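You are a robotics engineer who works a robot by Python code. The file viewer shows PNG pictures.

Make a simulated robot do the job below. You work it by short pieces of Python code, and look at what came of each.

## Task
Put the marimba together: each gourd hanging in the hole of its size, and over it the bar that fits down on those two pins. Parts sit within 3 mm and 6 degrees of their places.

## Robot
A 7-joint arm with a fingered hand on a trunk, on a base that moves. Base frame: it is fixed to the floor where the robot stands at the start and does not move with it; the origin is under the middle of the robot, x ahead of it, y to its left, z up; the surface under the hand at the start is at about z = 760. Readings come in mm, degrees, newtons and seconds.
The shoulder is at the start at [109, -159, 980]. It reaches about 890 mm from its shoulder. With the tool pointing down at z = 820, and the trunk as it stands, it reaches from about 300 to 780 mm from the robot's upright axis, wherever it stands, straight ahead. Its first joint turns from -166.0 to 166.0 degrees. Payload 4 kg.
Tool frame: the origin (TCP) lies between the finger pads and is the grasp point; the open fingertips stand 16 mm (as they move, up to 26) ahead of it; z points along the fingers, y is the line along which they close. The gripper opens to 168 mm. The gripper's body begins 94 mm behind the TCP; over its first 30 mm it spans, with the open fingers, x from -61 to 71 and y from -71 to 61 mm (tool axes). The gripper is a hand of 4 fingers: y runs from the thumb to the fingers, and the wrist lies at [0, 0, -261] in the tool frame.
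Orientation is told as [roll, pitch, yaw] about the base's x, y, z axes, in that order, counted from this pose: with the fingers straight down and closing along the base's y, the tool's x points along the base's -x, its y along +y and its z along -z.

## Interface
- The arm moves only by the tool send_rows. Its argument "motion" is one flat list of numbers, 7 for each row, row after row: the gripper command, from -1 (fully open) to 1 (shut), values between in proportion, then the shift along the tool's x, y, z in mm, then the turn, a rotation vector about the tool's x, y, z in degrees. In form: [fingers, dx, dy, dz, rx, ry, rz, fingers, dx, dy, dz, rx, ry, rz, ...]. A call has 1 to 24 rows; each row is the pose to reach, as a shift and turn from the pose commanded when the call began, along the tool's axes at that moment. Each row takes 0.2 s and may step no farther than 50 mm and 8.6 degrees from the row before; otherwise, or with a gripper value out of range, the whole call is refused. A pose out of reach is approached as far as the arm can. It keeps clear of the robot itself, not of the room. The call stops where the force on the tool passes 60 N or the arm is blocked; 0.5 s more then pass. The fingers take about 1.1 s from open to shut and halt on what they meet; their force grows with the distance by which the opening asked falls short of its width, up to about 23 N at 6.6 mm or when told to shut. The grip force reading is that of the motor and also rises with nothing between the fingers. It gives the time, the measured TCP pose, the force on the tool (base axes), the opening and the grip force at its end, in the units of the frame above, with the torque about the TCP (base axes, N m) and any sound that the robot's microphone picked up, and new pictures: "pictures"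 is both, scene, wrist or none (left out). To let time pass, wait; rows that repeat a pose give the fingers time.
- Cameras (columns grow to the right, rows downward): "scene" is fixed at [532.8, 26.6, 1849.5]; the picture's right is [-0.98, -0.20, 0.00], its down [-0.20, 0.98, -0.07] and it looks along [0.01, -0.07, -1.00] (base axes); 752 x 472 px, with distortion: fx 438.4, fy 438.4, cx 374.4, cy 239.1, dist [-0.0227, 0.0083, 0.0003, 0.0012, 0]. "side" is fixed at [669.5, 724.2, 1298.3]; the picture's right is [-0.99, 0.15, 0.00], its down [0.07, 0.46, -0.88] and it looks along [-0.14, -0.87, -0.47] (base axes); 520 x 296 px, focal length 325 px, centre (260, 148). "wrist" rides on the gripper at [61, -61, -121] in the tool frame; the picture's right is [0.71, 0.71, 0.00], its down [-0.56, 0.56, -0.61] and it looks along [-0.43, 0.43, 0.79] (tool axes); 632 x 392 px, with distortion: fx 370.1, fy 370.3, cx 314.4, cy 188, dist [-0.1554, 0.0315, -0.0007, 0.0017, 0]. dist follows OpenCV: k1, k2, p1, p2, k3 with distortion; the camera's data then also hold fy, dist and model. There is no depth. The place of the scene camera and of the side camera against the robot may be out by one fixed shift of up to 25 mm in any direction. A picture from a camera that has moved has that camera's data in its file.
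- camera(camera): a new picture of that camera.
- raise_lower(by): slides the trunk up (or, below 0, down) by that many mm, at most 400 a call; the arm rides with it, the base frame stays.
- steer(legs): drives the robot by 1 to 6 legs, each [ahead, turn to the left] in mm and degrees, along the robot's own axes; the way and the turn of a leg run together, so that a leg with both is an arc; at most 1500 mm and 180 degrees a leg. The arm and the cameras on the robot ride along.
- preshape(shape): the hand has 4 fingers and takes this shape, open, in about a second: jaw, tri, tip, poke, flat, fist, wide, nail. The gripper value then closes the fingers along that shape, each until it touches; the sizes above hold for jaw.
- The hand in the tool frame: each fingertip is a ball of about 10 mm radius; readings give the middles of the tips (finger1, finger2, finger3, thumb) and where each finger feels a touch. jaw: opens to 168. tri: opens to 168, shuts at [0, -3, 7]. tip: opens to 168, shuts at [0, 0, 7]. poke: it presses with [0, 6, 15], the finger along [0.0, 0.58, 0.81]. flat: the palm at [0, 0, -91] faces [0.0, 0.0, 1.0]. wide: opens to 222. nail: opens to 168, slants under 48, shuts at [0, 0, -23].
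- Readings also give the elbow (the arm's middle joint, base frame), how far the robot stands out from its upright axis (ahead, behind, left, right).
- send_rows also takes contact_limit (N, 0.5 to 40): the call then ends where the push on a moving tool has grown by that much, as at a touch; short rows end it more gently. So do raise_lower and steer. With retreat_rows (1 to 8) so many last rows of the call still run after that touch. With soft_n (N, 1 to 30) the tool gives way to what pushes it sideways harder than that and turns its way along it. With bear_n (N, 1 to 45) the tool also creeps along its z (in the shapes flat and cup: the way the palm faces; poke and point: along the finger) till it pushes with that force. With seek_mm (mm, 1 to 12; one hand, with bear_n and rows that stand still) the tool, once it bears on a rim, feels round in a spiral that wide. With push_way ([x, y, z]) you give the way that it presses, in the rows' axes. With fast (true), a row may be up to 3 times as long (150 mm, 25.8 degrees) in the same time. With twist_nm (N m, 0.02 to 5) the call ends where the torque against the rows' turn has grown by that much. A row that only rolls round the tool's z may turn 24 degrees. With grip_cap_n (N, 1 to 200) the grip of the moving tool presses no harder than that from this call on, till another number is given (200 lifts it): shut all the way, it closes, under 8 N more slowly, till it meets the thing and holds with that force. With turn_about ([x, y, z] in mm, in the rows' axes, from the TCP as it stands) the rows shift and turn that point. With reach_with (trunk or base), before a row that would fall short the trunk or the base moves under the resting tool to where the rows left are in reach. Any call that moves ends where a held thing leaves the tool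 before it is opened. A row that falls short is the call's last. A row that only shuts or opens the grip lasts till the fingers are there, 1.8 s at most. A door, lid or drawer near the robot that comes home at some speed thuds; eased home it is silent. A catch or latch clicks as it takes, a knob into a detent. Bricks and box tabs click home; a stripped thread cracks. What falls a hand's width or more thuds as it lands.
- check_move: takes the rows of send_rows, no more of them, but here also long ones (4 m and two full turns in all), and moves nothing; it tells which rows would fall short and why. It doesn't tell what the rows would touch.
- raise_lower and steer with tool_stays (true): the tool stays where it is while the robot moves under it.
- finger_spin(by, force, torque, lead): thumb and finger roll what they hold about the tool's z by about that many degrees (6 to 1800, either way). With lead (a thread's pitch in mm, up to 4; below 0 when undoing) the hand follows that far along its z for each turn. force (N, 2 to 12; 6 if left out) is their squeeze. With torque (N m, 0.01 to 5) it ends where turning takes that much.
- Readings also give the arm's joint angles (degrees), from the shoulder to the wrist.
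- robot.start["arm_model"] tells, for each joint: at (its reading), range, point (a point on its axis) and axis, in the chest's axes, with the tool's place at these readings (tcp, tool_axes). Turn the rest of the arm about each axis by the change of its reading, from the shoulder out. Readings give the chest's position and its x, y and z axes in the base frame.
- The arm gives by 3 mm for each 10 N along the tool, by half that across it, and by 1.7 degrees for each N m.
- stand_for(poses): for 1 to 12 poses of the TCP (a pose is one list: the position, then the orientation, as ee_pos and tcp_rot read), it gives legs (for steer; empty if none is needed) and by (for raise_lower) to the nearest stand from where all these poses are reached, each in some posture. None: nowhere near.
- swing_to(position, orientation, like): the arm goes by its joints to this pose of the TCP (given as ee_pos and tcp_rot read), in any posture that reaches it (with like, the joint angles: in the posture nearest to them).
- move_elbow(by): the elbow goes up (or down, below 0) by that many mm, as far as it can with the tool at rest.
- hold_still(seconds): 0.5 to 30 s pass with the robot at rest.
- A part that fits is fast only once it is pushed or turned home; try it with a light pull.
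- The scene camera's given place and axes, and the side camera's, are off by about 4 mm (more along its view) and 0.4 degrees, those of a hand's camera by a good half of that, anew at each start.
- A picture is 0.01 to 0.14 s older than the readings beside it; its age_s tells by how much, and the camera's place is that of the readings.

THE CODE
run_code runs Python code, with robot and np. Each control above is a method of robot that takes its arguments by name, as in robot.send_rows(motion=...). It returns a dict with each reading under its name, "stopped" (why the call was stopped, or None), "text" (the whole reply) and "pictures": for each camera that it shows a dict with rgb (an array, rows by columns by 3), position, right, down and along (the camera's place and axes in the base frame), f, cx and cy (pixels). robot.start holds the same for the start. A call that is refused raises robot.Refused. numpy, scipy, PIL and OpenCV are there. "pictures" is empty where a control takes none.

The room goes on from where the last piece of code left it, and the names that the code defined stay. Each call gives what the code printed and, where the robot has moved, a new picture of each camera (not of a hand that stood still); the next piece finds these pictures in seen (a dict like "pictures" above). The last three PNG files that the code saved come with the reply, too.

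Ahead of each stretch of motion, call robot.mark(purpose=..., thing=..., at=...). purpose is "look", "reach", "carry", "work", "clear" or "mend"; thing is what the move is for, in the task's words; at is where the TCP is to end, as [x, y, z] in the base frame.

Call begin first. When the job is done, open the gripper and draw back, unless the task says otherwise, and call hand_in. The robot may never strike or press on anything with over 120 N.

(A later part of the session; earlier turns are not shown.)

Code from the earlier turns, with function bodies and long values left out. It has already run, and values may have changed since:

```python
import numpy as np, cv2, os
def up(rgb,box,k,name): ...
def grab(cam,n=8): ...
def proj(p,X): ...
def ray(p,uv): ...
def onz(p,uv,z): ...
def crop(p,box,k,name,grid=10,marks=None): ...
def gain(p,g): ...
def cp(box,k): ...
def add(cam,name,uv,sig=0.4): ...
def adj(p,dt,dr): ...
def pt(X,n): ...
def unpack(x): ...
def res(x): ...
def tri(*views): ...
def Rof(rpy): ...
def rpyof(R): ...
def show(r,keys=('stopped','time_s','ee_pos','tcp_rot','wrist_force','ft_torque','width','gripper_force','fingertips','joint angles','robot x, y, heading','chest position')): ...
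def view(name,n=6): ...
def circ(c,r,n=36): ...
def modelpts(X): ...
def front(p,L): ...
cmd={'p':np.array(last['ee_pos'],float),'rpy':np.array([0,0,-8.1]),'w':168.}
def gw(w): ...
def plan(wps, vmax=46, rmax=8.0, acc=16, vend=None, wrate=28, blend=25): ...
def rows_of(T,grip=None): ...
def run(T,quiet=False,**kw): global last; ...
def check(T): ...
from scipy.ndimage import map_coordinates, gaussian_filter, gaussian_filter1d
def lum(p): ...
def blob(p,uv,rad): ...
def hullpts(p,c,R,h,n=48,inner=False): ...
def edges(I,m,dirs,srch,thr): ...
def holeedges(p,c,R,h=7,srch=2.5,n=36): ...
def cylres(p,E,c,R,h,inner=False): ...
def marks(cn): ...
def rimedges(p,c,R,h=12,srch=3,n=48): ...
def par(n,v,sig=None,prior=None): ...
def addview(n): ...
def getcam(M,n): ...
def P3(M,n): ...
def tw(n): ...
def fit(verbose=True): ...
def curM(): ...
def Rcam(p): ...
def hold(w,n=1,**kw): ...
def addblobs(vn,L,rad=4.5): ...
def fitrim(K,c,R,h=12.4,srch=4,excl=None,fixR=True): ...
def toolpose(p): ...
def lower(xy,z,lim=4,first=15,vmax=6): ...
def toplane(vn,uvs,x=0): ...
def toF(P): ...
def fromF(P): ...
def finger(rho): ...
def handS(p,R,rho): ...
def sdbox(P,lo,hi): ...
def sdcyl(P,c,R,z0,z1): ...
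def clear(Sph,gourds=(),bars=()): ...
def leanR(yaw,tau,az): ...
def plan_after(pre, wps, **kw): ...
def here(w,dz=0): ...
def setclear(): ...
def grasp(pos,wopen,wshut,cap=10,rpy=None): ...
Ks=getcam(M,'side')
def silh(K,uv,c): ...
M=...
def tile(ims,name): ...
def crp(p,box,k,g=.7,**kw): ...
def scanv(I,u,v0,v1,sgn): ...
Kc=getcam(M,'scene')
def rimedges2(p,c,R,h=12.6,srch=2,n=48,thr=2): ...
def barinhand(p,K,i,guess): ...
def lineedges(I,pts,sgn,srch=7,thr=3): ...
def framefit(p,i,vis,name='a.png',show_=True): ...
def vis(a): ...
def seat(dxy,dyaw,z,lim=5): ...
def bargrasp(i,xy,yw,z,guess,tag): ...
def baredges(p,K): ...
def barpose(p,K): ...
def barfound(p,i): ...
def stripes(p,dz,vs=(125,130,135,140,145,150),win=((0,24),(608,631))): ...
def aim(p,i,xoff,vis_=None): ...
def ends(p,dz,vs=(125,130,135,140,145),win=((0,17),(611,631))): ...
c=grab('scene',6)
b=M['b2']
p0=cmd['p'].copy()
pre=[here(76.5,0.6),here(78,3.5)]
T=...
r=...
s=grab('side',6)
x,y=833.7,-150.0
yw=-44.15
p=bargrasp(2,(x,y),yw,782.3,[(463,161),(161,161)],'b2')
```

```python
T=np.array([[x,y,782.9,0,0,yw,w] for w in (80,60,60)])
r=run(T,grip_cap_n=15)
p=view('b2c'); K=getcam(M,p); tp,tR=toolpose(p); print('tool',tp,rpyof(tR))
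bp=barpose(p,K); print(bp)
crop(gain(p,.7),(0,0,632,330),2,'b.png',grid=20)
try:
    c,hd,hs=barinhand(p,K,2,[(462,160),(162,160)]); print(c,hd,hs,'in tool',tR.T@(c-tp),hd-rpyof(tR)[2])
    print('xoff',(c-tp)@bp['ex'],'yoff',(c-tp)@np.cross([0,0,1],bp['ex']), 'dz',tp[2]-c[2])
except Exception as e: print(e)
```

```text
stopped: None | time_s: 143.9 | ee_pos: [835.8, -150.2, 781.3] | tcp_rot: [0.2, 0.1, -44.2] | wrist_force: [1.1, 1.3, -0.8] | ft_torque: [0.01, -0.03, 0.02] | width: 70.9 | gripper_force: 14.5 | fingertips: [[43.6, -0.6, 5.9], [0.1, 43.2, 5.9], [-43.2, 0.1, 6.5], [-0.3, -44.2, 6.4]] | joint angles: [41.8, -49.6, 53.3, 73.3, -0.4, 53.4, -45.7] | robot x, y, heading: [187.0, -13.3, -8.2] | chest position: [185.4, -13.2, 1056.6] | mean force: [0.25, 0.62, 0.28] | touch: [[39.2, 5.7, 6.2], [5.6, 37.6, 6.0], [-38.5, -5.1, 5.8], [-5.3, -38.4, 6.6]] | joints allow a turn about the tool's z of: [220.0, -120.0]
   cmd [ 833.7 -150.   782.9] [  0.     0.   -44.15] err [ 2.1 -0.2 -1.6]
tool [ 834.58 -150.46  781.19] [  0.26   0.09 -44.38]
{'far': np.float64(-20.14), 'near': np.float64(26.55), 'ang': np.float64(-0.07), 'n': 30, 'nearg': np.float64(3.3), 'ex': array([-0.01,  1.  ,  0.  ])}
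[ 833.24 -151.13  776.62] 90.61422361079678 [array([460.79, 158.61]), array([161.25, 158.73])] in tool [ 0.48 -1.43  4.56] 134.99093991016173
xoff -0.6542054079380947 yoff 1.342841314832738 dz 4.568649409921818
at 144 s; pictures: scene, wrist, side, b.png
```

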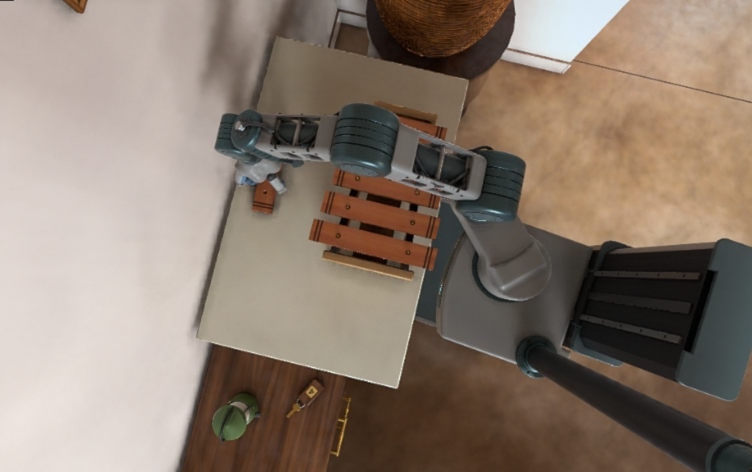

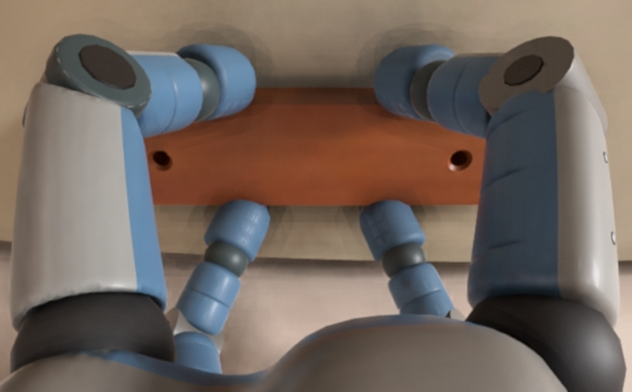

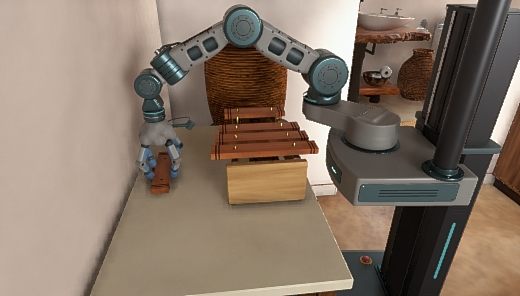

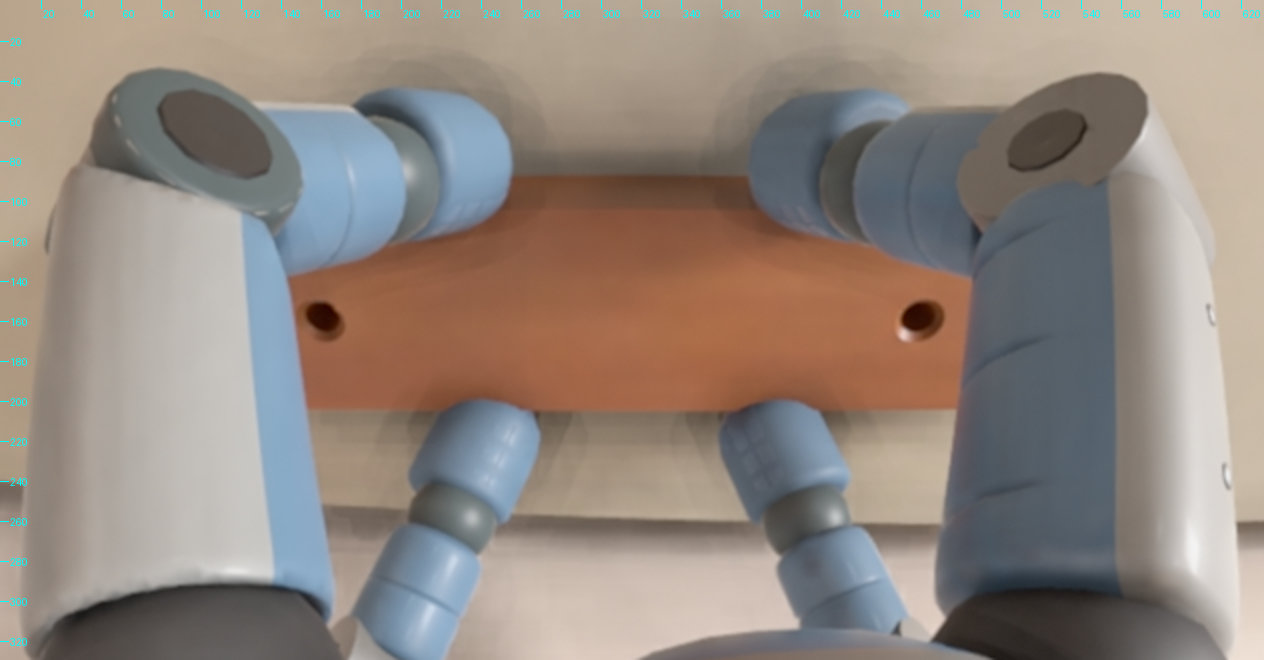

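```python
xoff=-0.65
H=P3(M,'H2'); tg=H[:2]-[-0.2,2.1]; yw2=-137.15
T=plan([([x,y,812],),([x-25,y-5,953],yw-14),([tg[0],tg[1],953],yw2),([tg[0],tg[1],934],)],blend=[12,55,14],vmax=40,acc=12,vend=5)
def barS(t,L):
    h=np.radians(t[5]+135); e=np.array([np.cos(h),np.sin(h),0]); f=np.array([-e[1],e[0],0])
    return np.array([np.r_[t[:3]+e*a+f*b_+[0,0,-19.5],0.] for a in np.linspace(-L/2,L/2,45) for b_ in np.linspace(-24,24,9)])
for t in T:
    S=barS(t,221); print(t, min(clear(S,bars=[1,3,4,5]).items(),key=lambda a:a[1]), 'xmax %.0f'%S[:,0].max())
r=check(T)
if 'every row is in reach' in r['text']:
    robot.mark(purpose='carry',thing='second-shortest bar',at=[float(tg[0]),float(tg[1]),905])
    r=run(T)
    p=view('b2h'); o=aim(p,2,xoff)
```

```text
[ 833.7  -150.    791.94    0.      0.    -44.15   60.  ] ('b5', 169.8) xmax 859
[ 833.15 -150.11  812.26    0.      0.    -44.46   60.  ] ('b5', 157.1) xmax 858
[ 828.12 -151.12  843.47    0.      0.    -47.27   60.  ] ('b5', 141.4) xmax 856
[ 821.55 -152.43  880.53    0.      0.    -50.95   60.  ] ('b5', 129.8) xmax 857
[ 813.13 -154.12  917.1     0.      0.    -55.15   60.  ] ('b5', 126.2) xmax 856
[ 792.57 -158.32  943.23    0.      0.    -62.35   60.  ] ('b3', 104.4) xmax 848
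[ 768.   -163.35  952.05    0.      0.    -69.88   60.  ] ('b1', 73.0) xmax 836
[ 742.12 -168.66  953.      0.      0.    -77.41   60.  ] ('b1', 44.4) xmax 822
[ 716.09 -174.    953.      0.      0.    -84.95   60.  ] ('b1', 34.2) xmax 805
[ 690.06 -179.35  953.      0.      0.    -92.48   60.  ] ('pin', 28.4) xmax 788
[ 664.02 -184.69  953.      0.      0.   -100.01   60.  ] ('pin', 25.5) xmax 768
[ 637.99 -190.03  953.      0.      0.   -107.54   60.  ] ('pin', 25.5) xmax 747
[ 611.96 -195.37  953.      0.      0.   -115.07   60.  ] ('pin', 25.5) xmax 724
[ 585.92 -200.71  953.      0.      0.   -122.61   60.  ] ('pin', 25.5) xmax 699
[ 559.89 -206.05  953.      0.      0.   -130.14   60.  ] ('pin', 25.5) xmax 672
[ 541.02 -209.93  951.65    0.      0.   -135.6    60.  ] ('pin', 24.1) xmax 652
[ 535.66 -211.03  938.71    0.      0.   -137.15   60.  ] ('pin', 11.2) xmax 647
[ 535.66 -211.03  934.      0.      0.   -137.15   60.  ] ('pin', 6.5) xmax 647
18 rows; every row is in reach
fingertips at the last pose, as now bent (base frame): [[568.0, -181.0, 927.0], [565.0, -243.0, 927.0], [505.0, -240.0, 927.0], [506.0, -179.0, 927.0]]
stopped: None | time_s: 148.0 | ee_pos: [535.9, -209.8, 934.4] | tcp_rot: [0.0, 0.1, -137.1] | wrist_force: [0.6, -0.1, -1.1] | ft_torque: [0.02, -0.01, 0.0] | width: 70.8 | gripper_force: 15.0 | fingertips: [[43.3, 0.1, 5.8], [0.1, 43.2, 5.9], [-43.2, 0.1, 6.5], [-0.3, -44.2, 6.4]] | joint angles: [66.6, -68.2, -9.9, 133.1, -0.1, 56.7, 40.6] | robot x, y, heading: [187.0, -13.3, -8.2] | chest position: [185.1, -12.8, 1055.9] | touch: [[39.8, 4.7, 6.2], [5.7, 38.1, 6.5], [-37.4, -4.2, 6.1], [-5.4, -39.2, 6.4]] | joints allow a turn about the tool's z of: [170.0, -210.0]
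   cmd [ 535.66 -211.03  934.  ] [   0.      0.   -137.15] err [0.24 1.23 0.4 ]
tool [ 536.25 -211.96  933.23] [   0.05   -0.07 -137.06]
{'far': np.float64(-20.33), 'near': np.float64(26.37), 'ang': np.float64(0.29), 'n': 9, 'nearg': np.float64(5.8), 'ex': array([ 1.  , -0.04,  0.  ])}
  rim 2 36 [-0.23  0.11] res 2.29 v 63
bar [ 535.67 -210.11  933.23] -1.767554984890538 yo 1.82 top 930.6 pins [ 535.46 -208.93  859.9 ] rails dx None model corr [-0.21  1.18] dyaw -0.4092194624085179
at 148 s; pictures: scene, wrist, side, a.png
```

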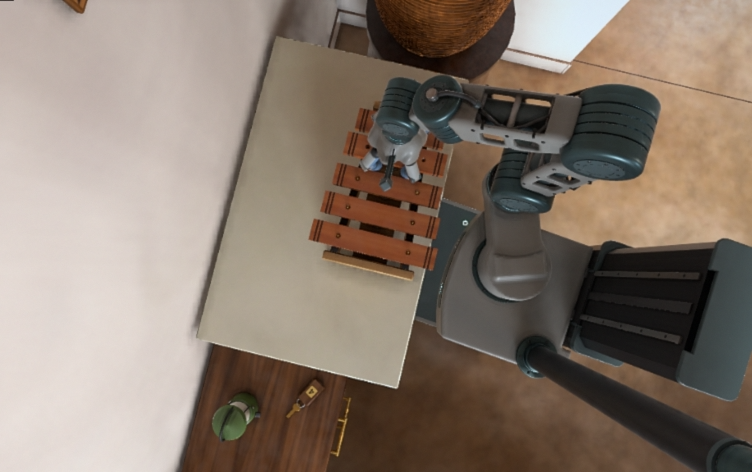

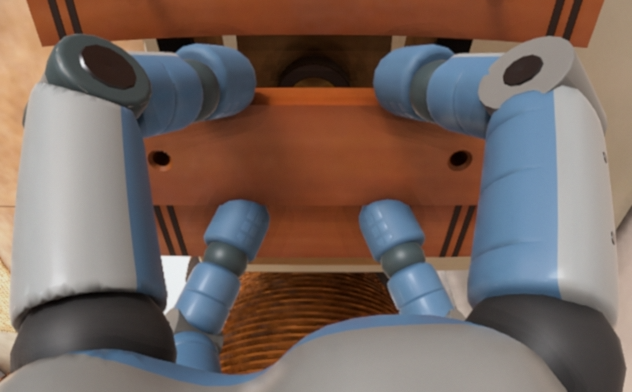

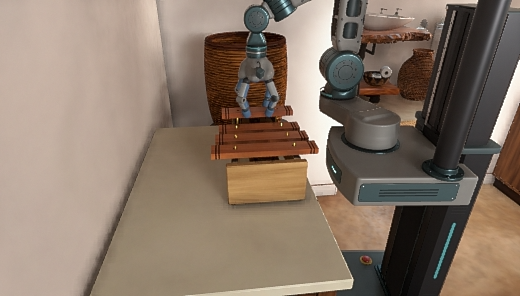

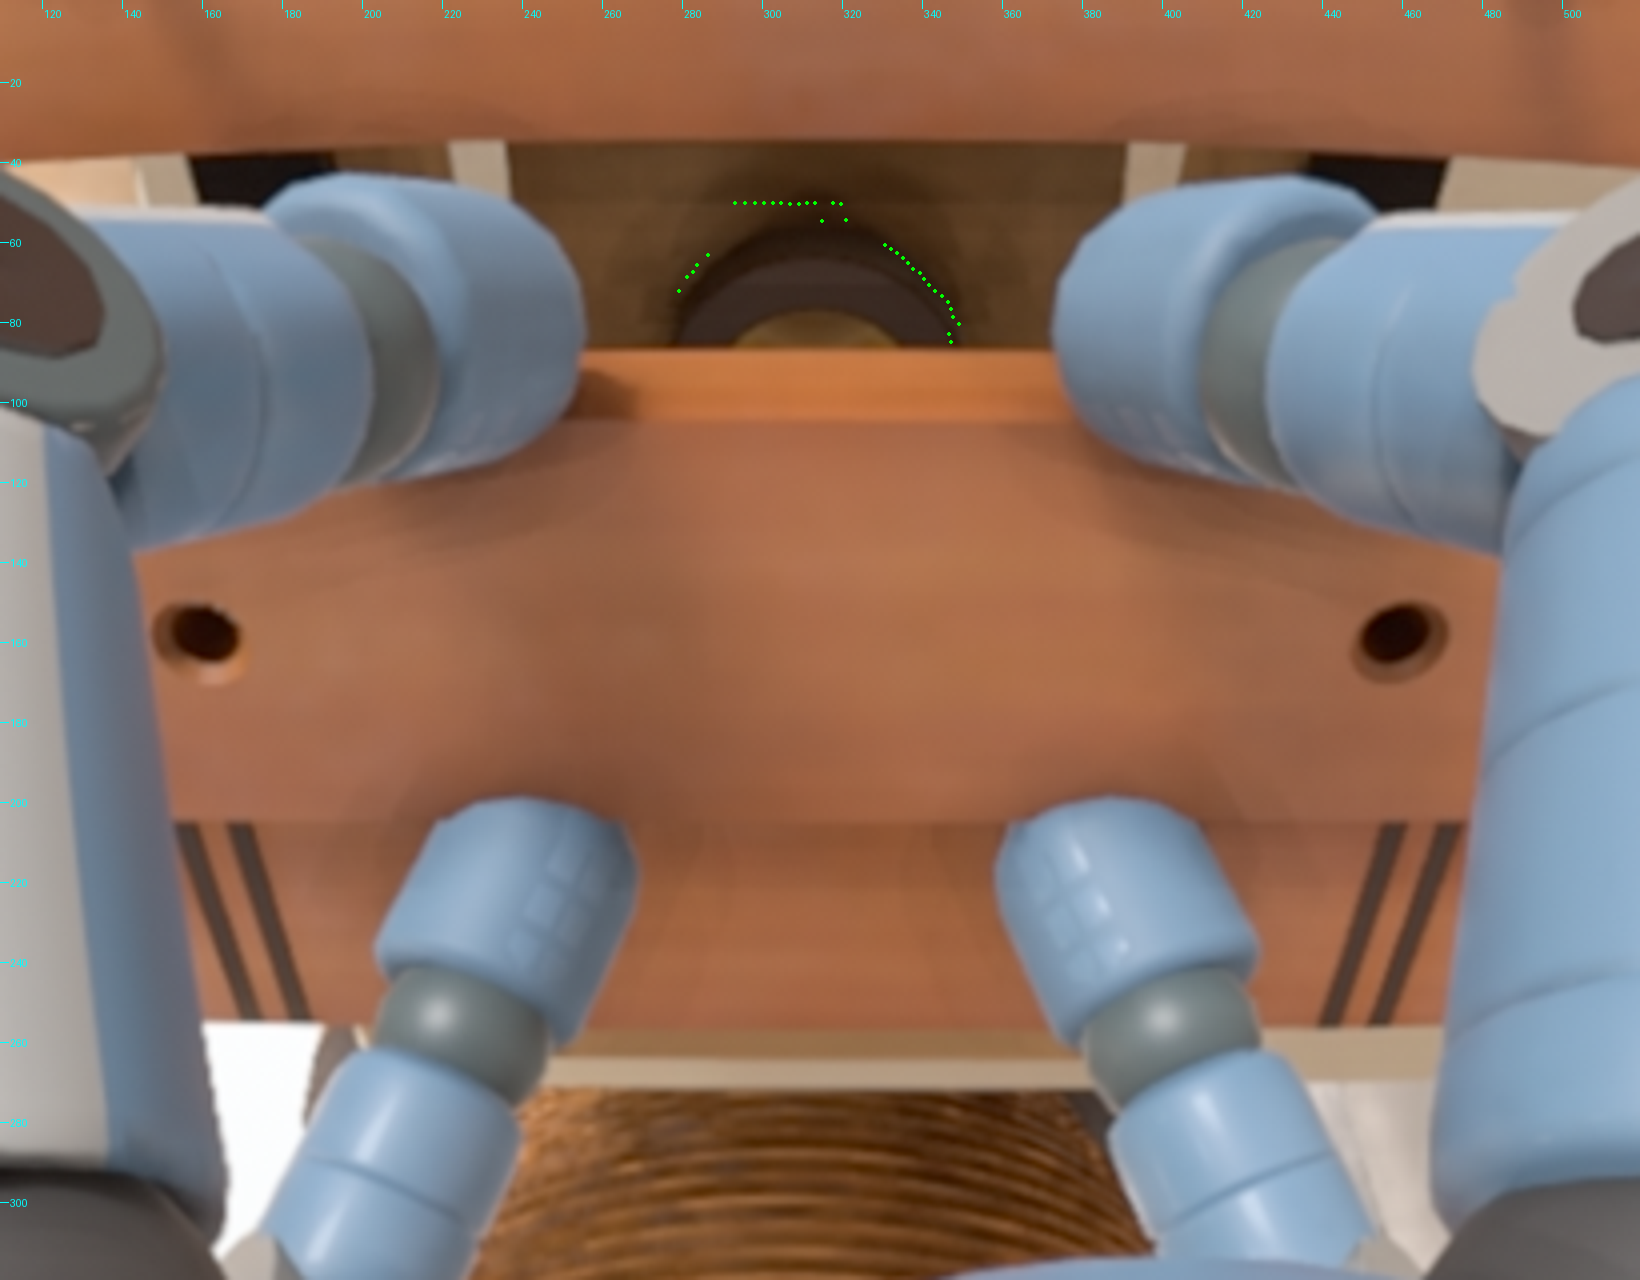

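```python
K=getcam(M,p); tp,tR=toolpose(p); L_=lum(p); R_=p['f32'][...,0]
print('tool F',toF(tp[None]))
c,hd,hs=barinhand(p,K,2,[(461,159),(161,159)]); print('held F',toF(c[None]),hd-M['frame'][2],hs)
top=901.3
e3=[(u,scanv(R_,u,28,48,-1)) for u in (172,185,205,250,280,310,340,370,420,445,460)]
e1=[(u,scanv(p['f32'][...,2],u,250,262,1)) for u in (166,180,434,447,463)]
F3=toF(onz(K,e3,top)); F1=toF(onz(K,e1,top))
print('b3 edge',F3[:,:2].round(1).tolist(), np.degrees(np.polyfit(F3[:,0],F3[:,1],1)[0]))
print('b1 far edge',(F1[:,:2]+[0,132.36]).round(1).tolist(), np.degrees(np.polyfit(F1[:,0],F1[:,1],1)[0]))
def mins(v,a,b_):
    t=np.arange(a,b_,.1); pr=gaussian_filter1d(map_coordinates(R_,[np.full_like(t,v),t],order=1),10)
    k=[j for j in range(25,len(t)-25) if pr[j]==pr[j-25:j+26].min() and pr[j]<.7*np.median(pr)]
    return [round(float(toF(onz(K,(t[j],v),top))[0,0]),2) for j in k]
for v in (10,20,30): print('b3 stripes',mins(v,40,95),mins(v,540,590))
for v in (220,235,248): print('b1 stripes',mins(v,156,195),mins(v,435,474))
for (v,a,b_) in ((44,150,165),(44,186,200),(44,430,444),(44,463,478)):
    t=np.arange(a,b_,.1); pr=gaussian_filter1d(map_coordinates(L_,[np.full_like(t,v),t],order=1),8); j=np.abs(np.gradient(pr)).argmax()
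    F=toF(onz(K,(t[j],v),885.2))[0]; print('rail edge',round(t[j],1),F, 'dx from centreline',F[0]-np.sign(F[0])*(67+F[1]*5.48/66.18))
```

```text
tool F [[  0.91 -69.17 933.23]]
held F [[ -0.65 -67.58 928.73]] 0.12258217811894534 [array([459.19, 158.52]), array([159.29, 157.99])]
b3 edge [[-57.0, -26.6], [-51.4, -26.7], [-43.0, -26.5], [-24.5, -26.4], [-12.4, -26.5], [-0.4, -26.6], [11.6, -26.5], [23.7, -26.4], [44.1, -26.3], [54.6, -26.4], [61.0, -26.5]] 0.08652598031418401
b1 far edge [[-91.0, -25.9], [-81.8, -25.8], [76.5, -25.8], [85.0, -25.9], [95.4, -25.9]] -0.008960904538487193
b3 stripes [-106.45, -98.45] [100.19, 108.14]
b3 stripes [-106.34, -98.48] [100.25, 108.16]
b3 stripes [-106.44, -98.48] [100.19, 108.24]
b1 stripes [-86.41, -78.4] [81.41, 89.35]
b1 stripes [-86.4, -78.37] [81.44, 89.4]
b1 stripes [-86.46, -78.37] [81.4, 89.48]
rail edge 157.3 [-70.77 -33.54 885.2 ] dx from centreline -6.542370765801579
rail edge 187.7 [-56.29 -34.16 885.2 ] dx from centreline 7.885394352949909
rail edge 435.3 [ 56.34 -33.83 885.2 ] dx from centreline -7.856479034891855
rail edge 470.9 [ 73.14 -33.   885.2 ] dx from centreline 8.86942210918069
at 148 s; pictures: none, as the robot has not moved
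```

```python
r=seat(np.array([1.4,-0.55]),-0.05,905.2,lim=4)
p=view('b2s'); print(toolpose(p)[0])
s=grab('side',6); c=grab('scene',6)
crop(gain(s,.8),(200,90,330,170),9,'a.png',grid=10)
crop(gain(p,.7),(0,0,632,330),2,'c.png',grid=20)
```

```text
stopped: None | time_s: 150.7 | ee_pos: [536.8, -211.3, 906.0] | tcp_rot: [0.0, 0.1, -137.0] | wrist_force: [0.0, 2.8, 0.4] | ft_torque: [0.0, -0.04, -0.07] | width: 70.8 | gripper_force: 15.0 | fingertips: [[43.3, 0.1, 5.8], [0.1, 43.2, 5.9], [-43.2, 0.1, 6.5], [-0.3, -44.2, 6.4]] | joint angles: [66.2, -67.5, -6.4, 136.1, -0.2, 50.2, 40.2] | robot x, y, heading: [187.0, -13.3, -8.2] | chest position: [185.0, -12.5, 1055.9] | touch: [[39.0, 5.4, 5.5], [5.0, 37.9, 5.2], [-37.8, -5.3, 5.8], [-4.9, -39.2, 6.2]] | joints allow a turn about the tool's z of: [140.0, -210.0]
   cmd [ 537.06 -211.58  905.2 ] [   0.     0.  -137.2] err [-0.26  0.28  0.8 ]
[ 537.15 -212.46  904.98]
at 151 s; pictures: scene, wrist, side, a.png, c.png
```

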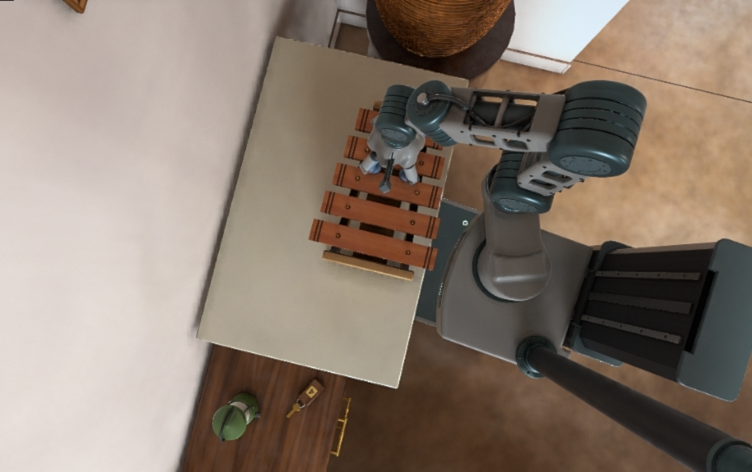

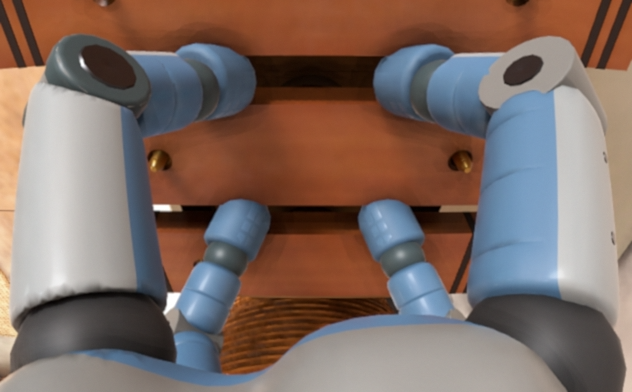

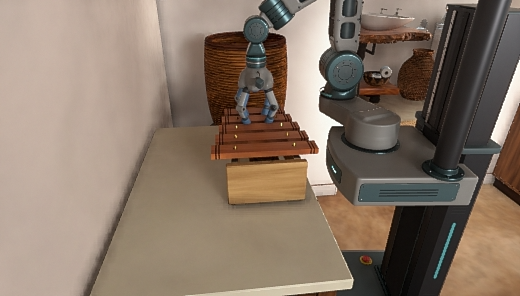

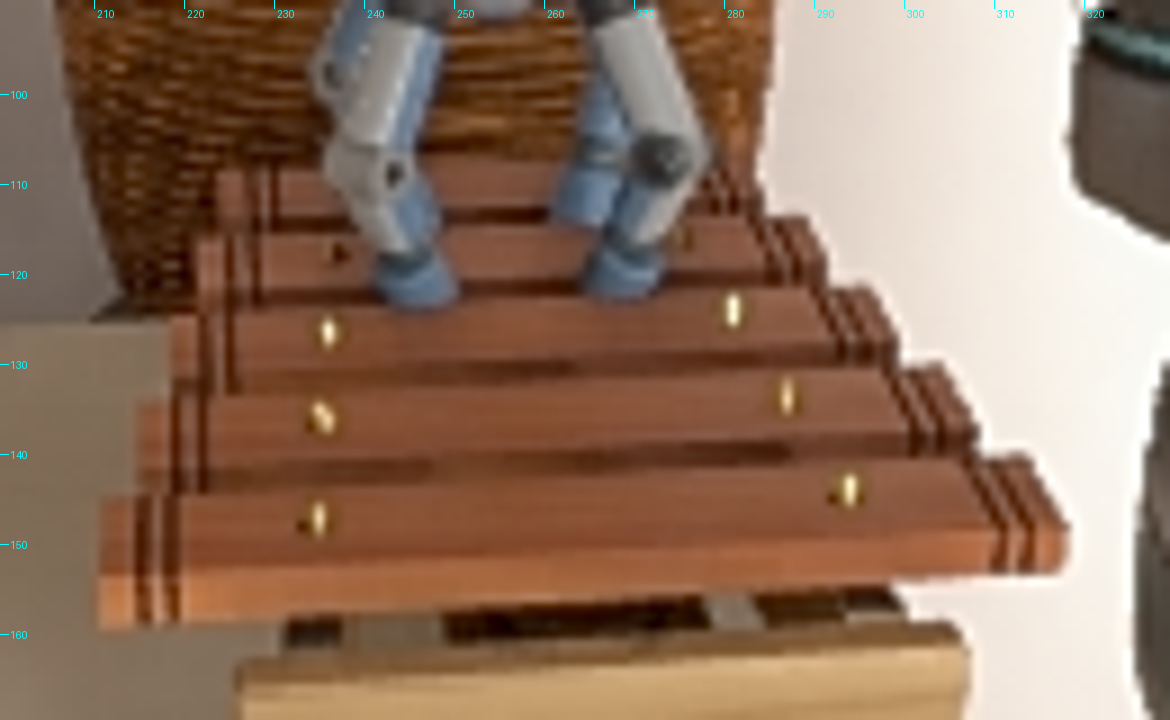

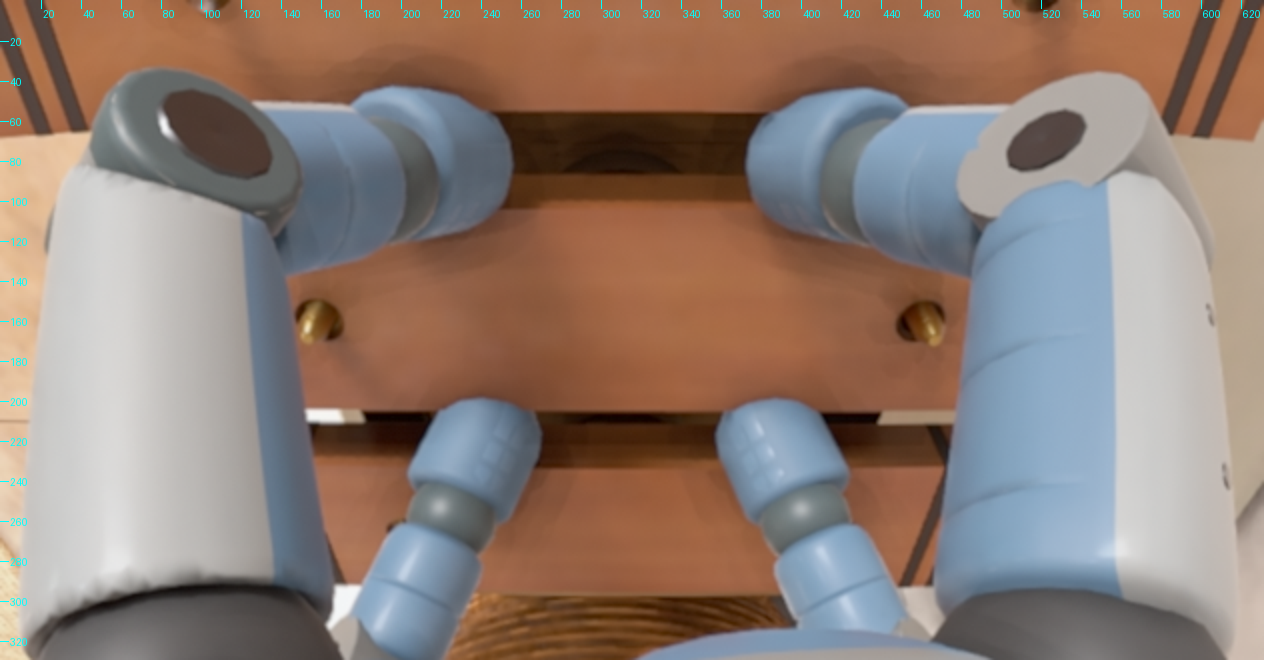

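```python
p0=cmd['p'].copy()
pre=[here(76.5,0.6)+[0,.4,0,0,0,0,0],here(78,3.5)+[0,.6,0,0,0,0,0]]
T=plan_after(pre,[([p0[0],p0[1]+.6,945],None,86),([p0[0]+10,p0[1],1060],None,168)],blend=15,acc=12)
print(T)
r=check(T)
if 'every row is in reach' in r['text']:
    robot.mark(purpose='clear',thing='second-shortest bar',at=[float(p0[0]+10),float(p0[1]),1060])
    r=run(T[:2])
    if not r['stopped']: r=run(T[2:])
    p=view('end'); s=grab('side',8); c=grab('scene',8)
    crop(gain(s,.8),(195,90,330,210),9,'a.png',grid=10)
    crop(gain(c,.8),(295,90,465,290),6,'b.png',grid=10)
    crop(gain(p,.7),(0,0,632,330),2,'c.png',grid=20)
```

```text
[[ 537.06 -211.18  905.8     0.      0.   -137.2    76.5 ]
 [ 537.06 -210.98  908.7     0.      0.   -137.2    78.  ]
 [ 537.06 -210.98  916.38    0.      0.   -137.2    79.69]
 [ 537.08 -210.98  933.67    0.      0.   -137.2    83.62]
 [ 538.36 -211.05  959.99    0.      0.   -137.2    96.69]
 [ 541.07 -211.22  991.14    0.      0.   -137.2   118.9 ]
 [ 543.64 -211.37 1020.65    0.      0.   -137.2   139.94]
 [ 545.49 -211.48 1041.97    0.      0.   -137.2   155.14]
 [ 546.63 -211.55 1055.08    0.      0.   -137.2   164.49]
 [ 547.06 -211.58 1060.      0.      0.   -137.2   168.  ]]
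10 rows; every row is in reach
fingertips at the last pose, as now bent (base frame): [[579.0, -183.0, 1053.0], [577.0, -243.0, 1053.0], [516.0, -241.0, 1053.0], [518.0, -179.0, 1053.0]]
stopped: None | time_s: 152.0 | ee_pos: [536.9, -210.7, 907.7] | tcp_rot: [-0.1, 0.1, -137.1] | wrist_force: [-0.6, 2.1, -1.3] | ft_torque: [0.09, 0.0, -0.02] | width: 76.3 | gripper_force: 0.0 | fingertips: [[47.2, 0.3, 5.2], [-0.5, 45.7, 5.7], [-45.3, 0.3, 6.4], [-0.2, -46.9, 6.3]] | joint angles: [66.2, -67.5, -6.7, 135.8, -0.2, 50.9, 40.3] | robot x, y, heading: [187.0, -13.3, -8.2] | chest position: [185.1, -12.6, 1055.8] | touch: [[46.4, 2.4, 9.2], [-2.6, 50.9, 9.7], [-50.4, 4.1, 9.1], [-0.5, -47.8, 8.8]] | joints allow a turn about the tool's z of: [140.0, -210.0]
   cmd [ 537.06 -210.98  908.7 ] [   0.     0.  -137.2] err [-0.16  0.28 -1.  ]
stopped: None | time_s: 154.1 | ee_pos: [548.1, -210.4, 1060.4] | tcp_rot: [0.0, 0.1, -137.1] | wrist_force: [-0.2, -0.5, 0.9] | ft_torque: [-0.03, 0.02, -0.01] | width: 167.0 | gripper_force: 0.1 | fingertips: [[93.6, -0.1, 6.7], [0.1, 93.9, 6.9], [-93.1, -0.5, 4.9], [-0.2, -92.4, 7.2]] | joint angles: [65.7, -66.9, -14.3, 111.2, -0.6, 83.1, 40.7] | robot x, y, heading: [187.0, -13.3, -8.2] | chest position: [185.0, -12.8, 1056.0] | joints allow a turn about the tool's z of: [140.0, -210.0]
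   cmd [ 547.06 -211.58 1060.  ] [   0.     0.  -137.2] err [1.04 1.18 0.4 ]
at 154 s; pictures: scene, wrist, side, a.png, b.png, c.png
```

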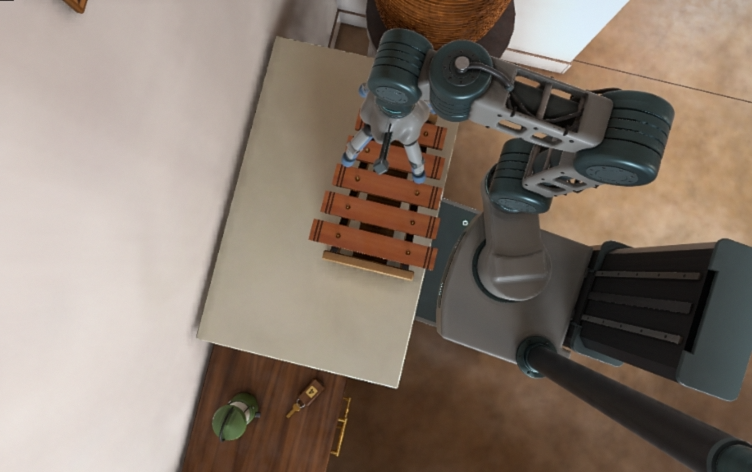

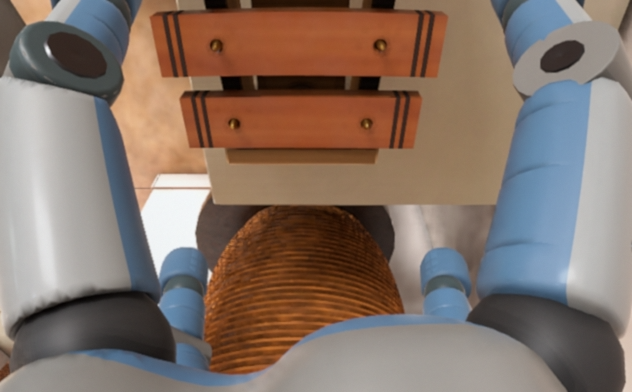

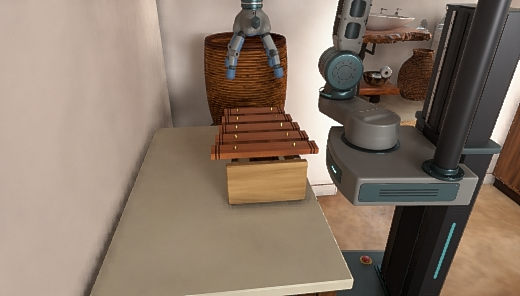

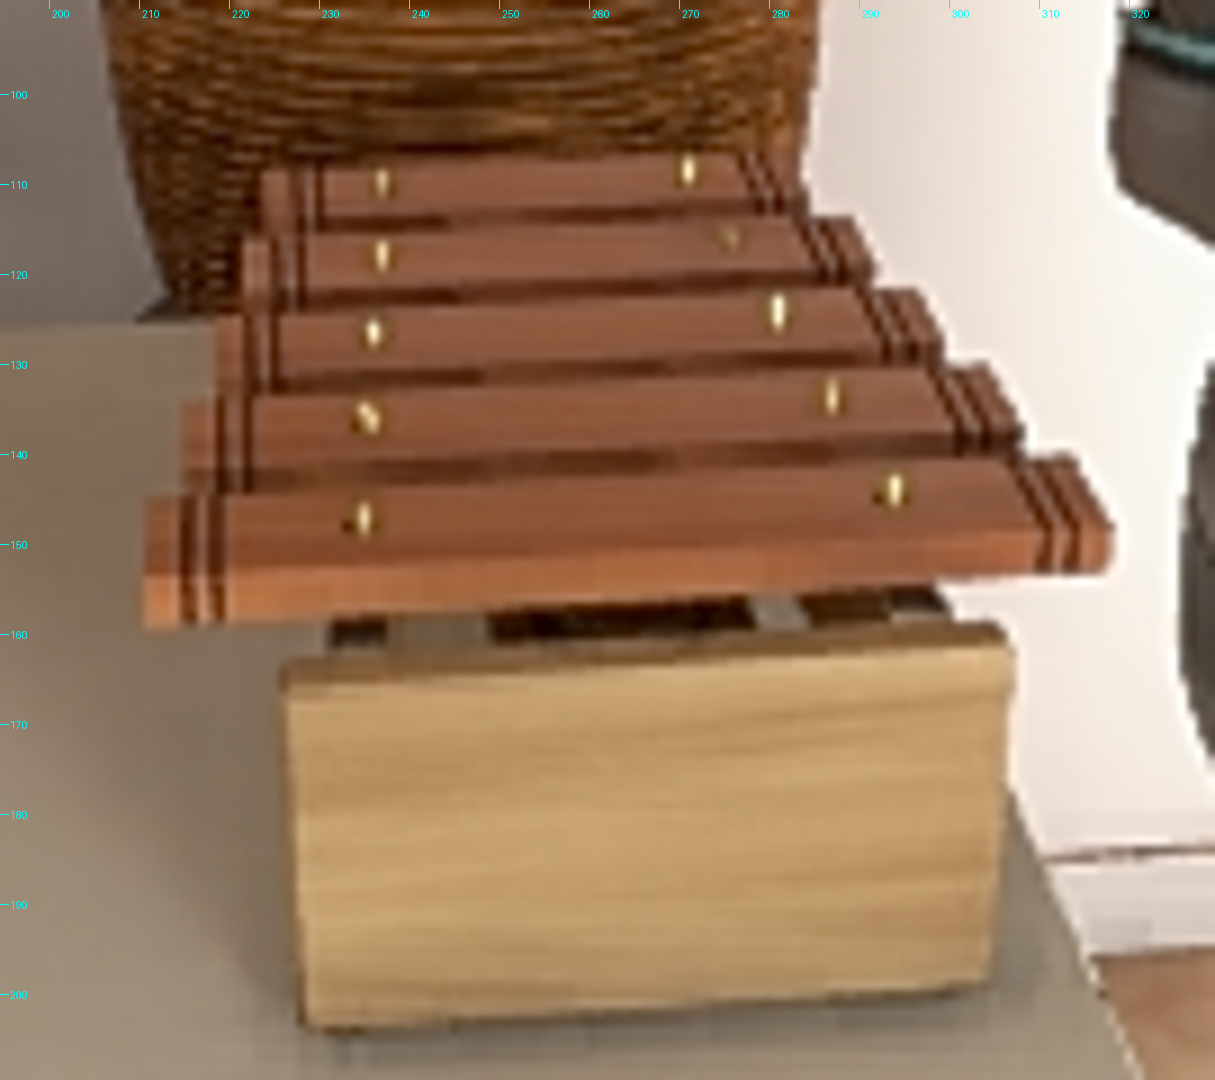

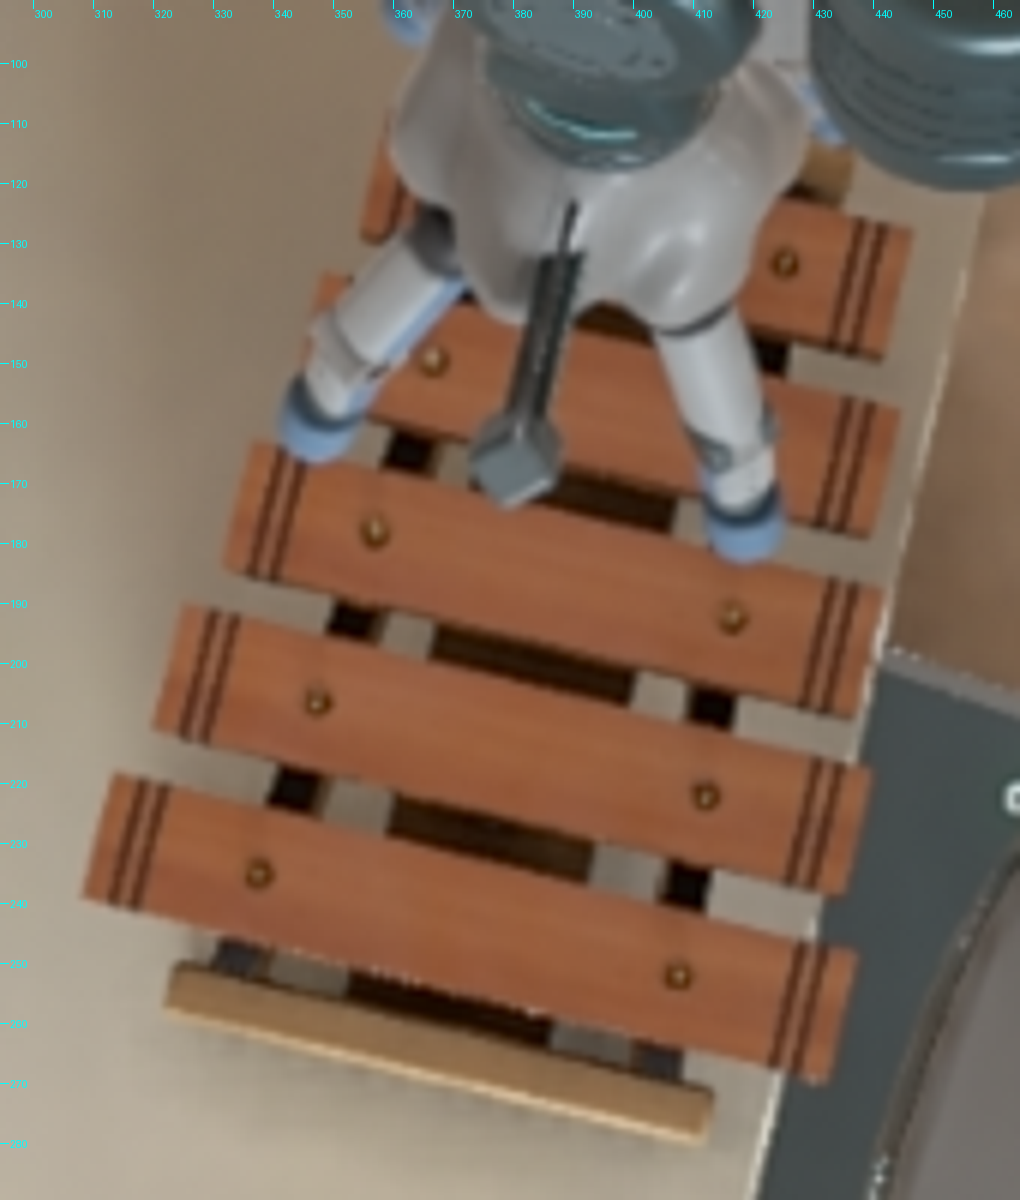

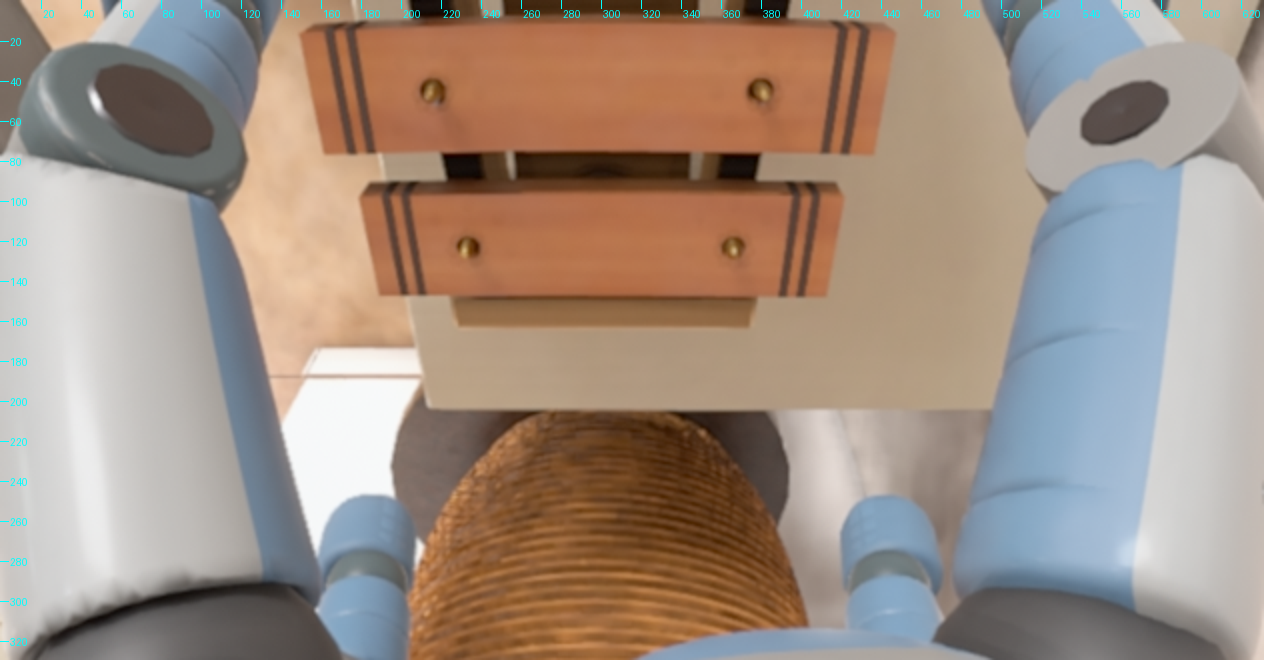

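```python
mk=[]; Ls=lum(s)
for i in range(1,6):
    L=(M['barL'][0]+M['barL'][1]*(i-3))/2; y0=66.18*(i-3)
    cs=fromF([[a,y0+b_,901.0] for a in(-L,L) for b_ in(-24,24)]); mk+=list(proj(Ks,cs))
    out=[]
    for a in (-45,-20,20,45):
        q=proj(Ks,fromF([[a,y0-24,901.0],[a,y0-24,902.0]])); t=np.arange(q[0,1]-1.8,q[0,1]+1.8,.05)
        pr=np.mean([map_coordinates(s['f32'][...,0],[t,np.full_like(t,q[0,0]+d)],order=3) for d in(-1,0,1)],0); v=t[np.gradient(gaussian_filter1d(pr,4)).argmax()]
        out.append(round(901+(v-q[0,1])/(q[1,1]-q[0,1]),1))
    print('bar',i,'top z along far edge',out)
crop(gain(s,.8),(200,95,325,165),10,'a.png',grid=10,marks=mk)
from PIL import Image
a0=robot.start['pictures']['scene']['rgb']; a1=c['rgb'] if 'rgb' in c else c['f32']
Image.fromarray(np.r_[a0,np.clip(a1,0,255).astype(np.uint8)]).save('b.png')
b0=robot.start['pictures'].get('side')
if b0 is not None: Image.fromarray(np.r_[b0['rgb'],np.clip(s['rgb'],0,255).astype(np.uint8)]).resize((1040,1184)).save('c.png')
```

```text
bar 1 top z along far edge [np.float64(900.6), np.float64(898.8), np.float64(903.0), np.float64(904.4)]
bar 2 top z along far edge [np.float64(900.1), np.float64(900.0), np.float64(901.3), np.float64(900.1)]
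bar 3 top z along far edge [np.float64(899.2), np.float64(900.2), np.float64(899.2), np.float64(900.5)]
bar 4 top z along far edge [np.float64(899.6), np.float64(900.8), np.float64(899.9), np.float64(901.3)]
bar 5 top z along far edge [np.float64(900.1), np.float64(899.9), np.float64(901.0), np.float64(899.9)]
at 154 s; pictures: a.png, b.png, c.png
```

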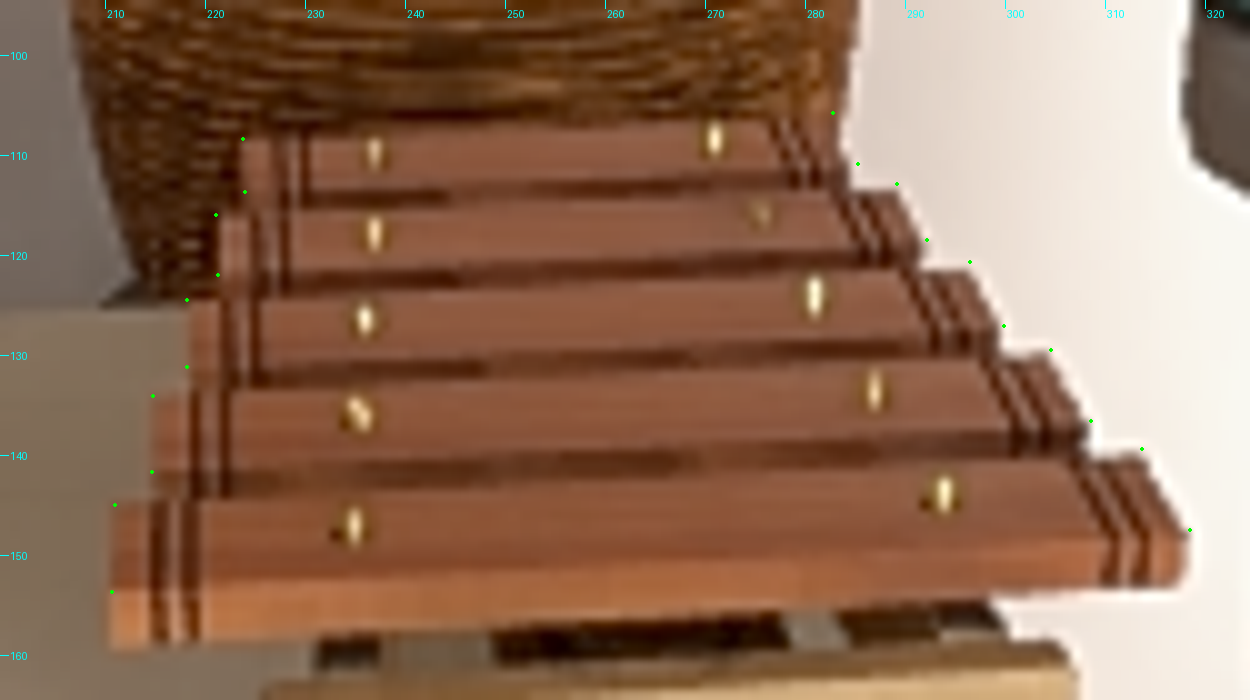

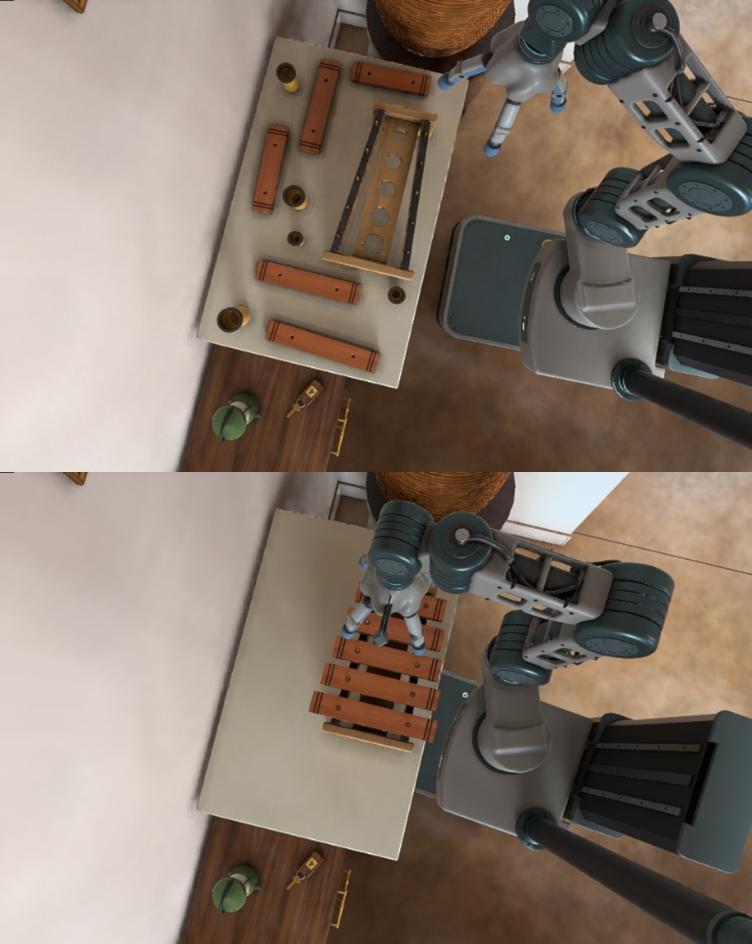

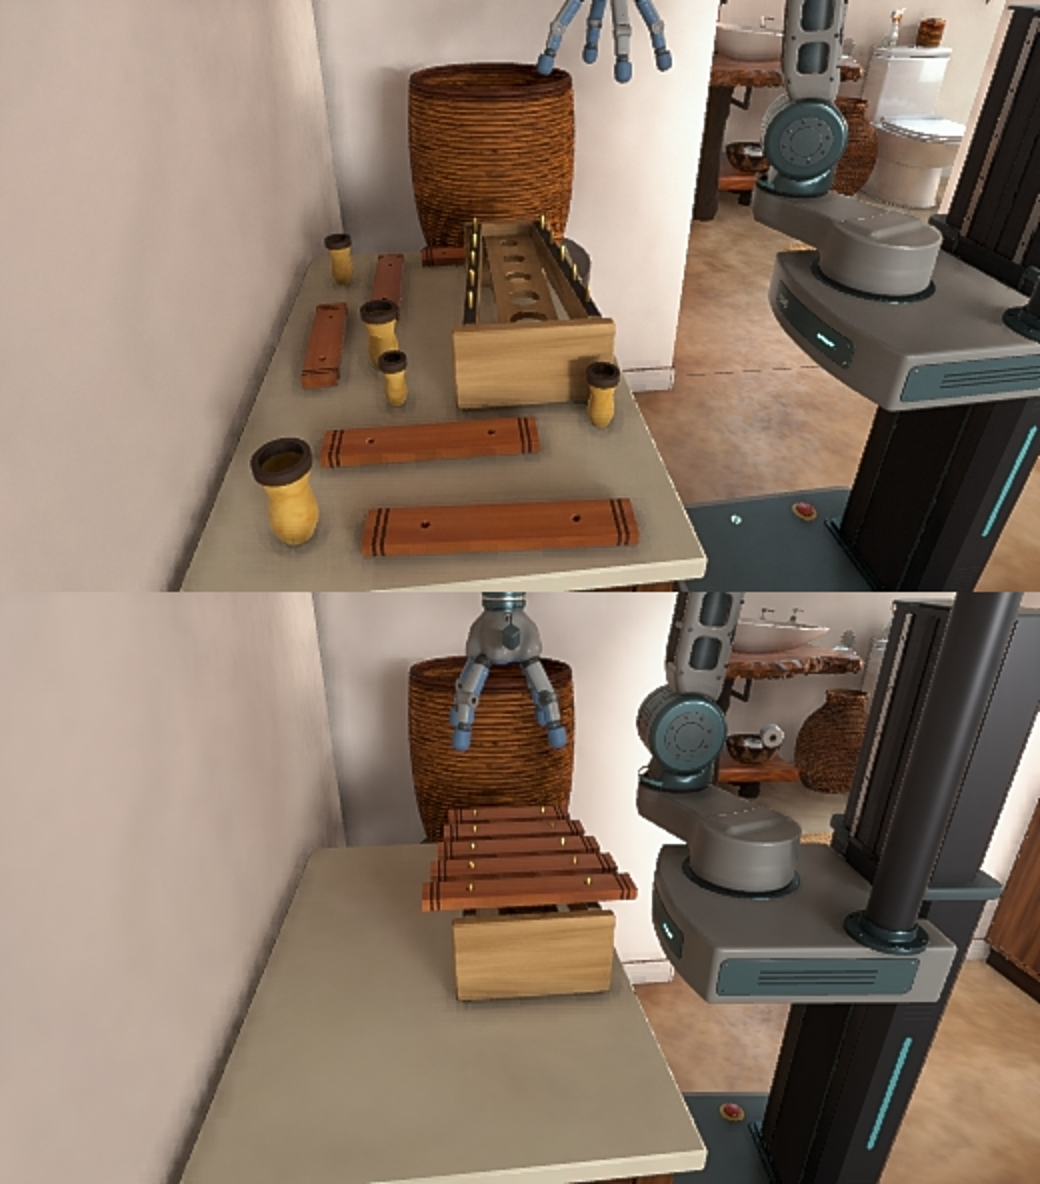

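Request:
hand_in()

```text
Handed in.
```

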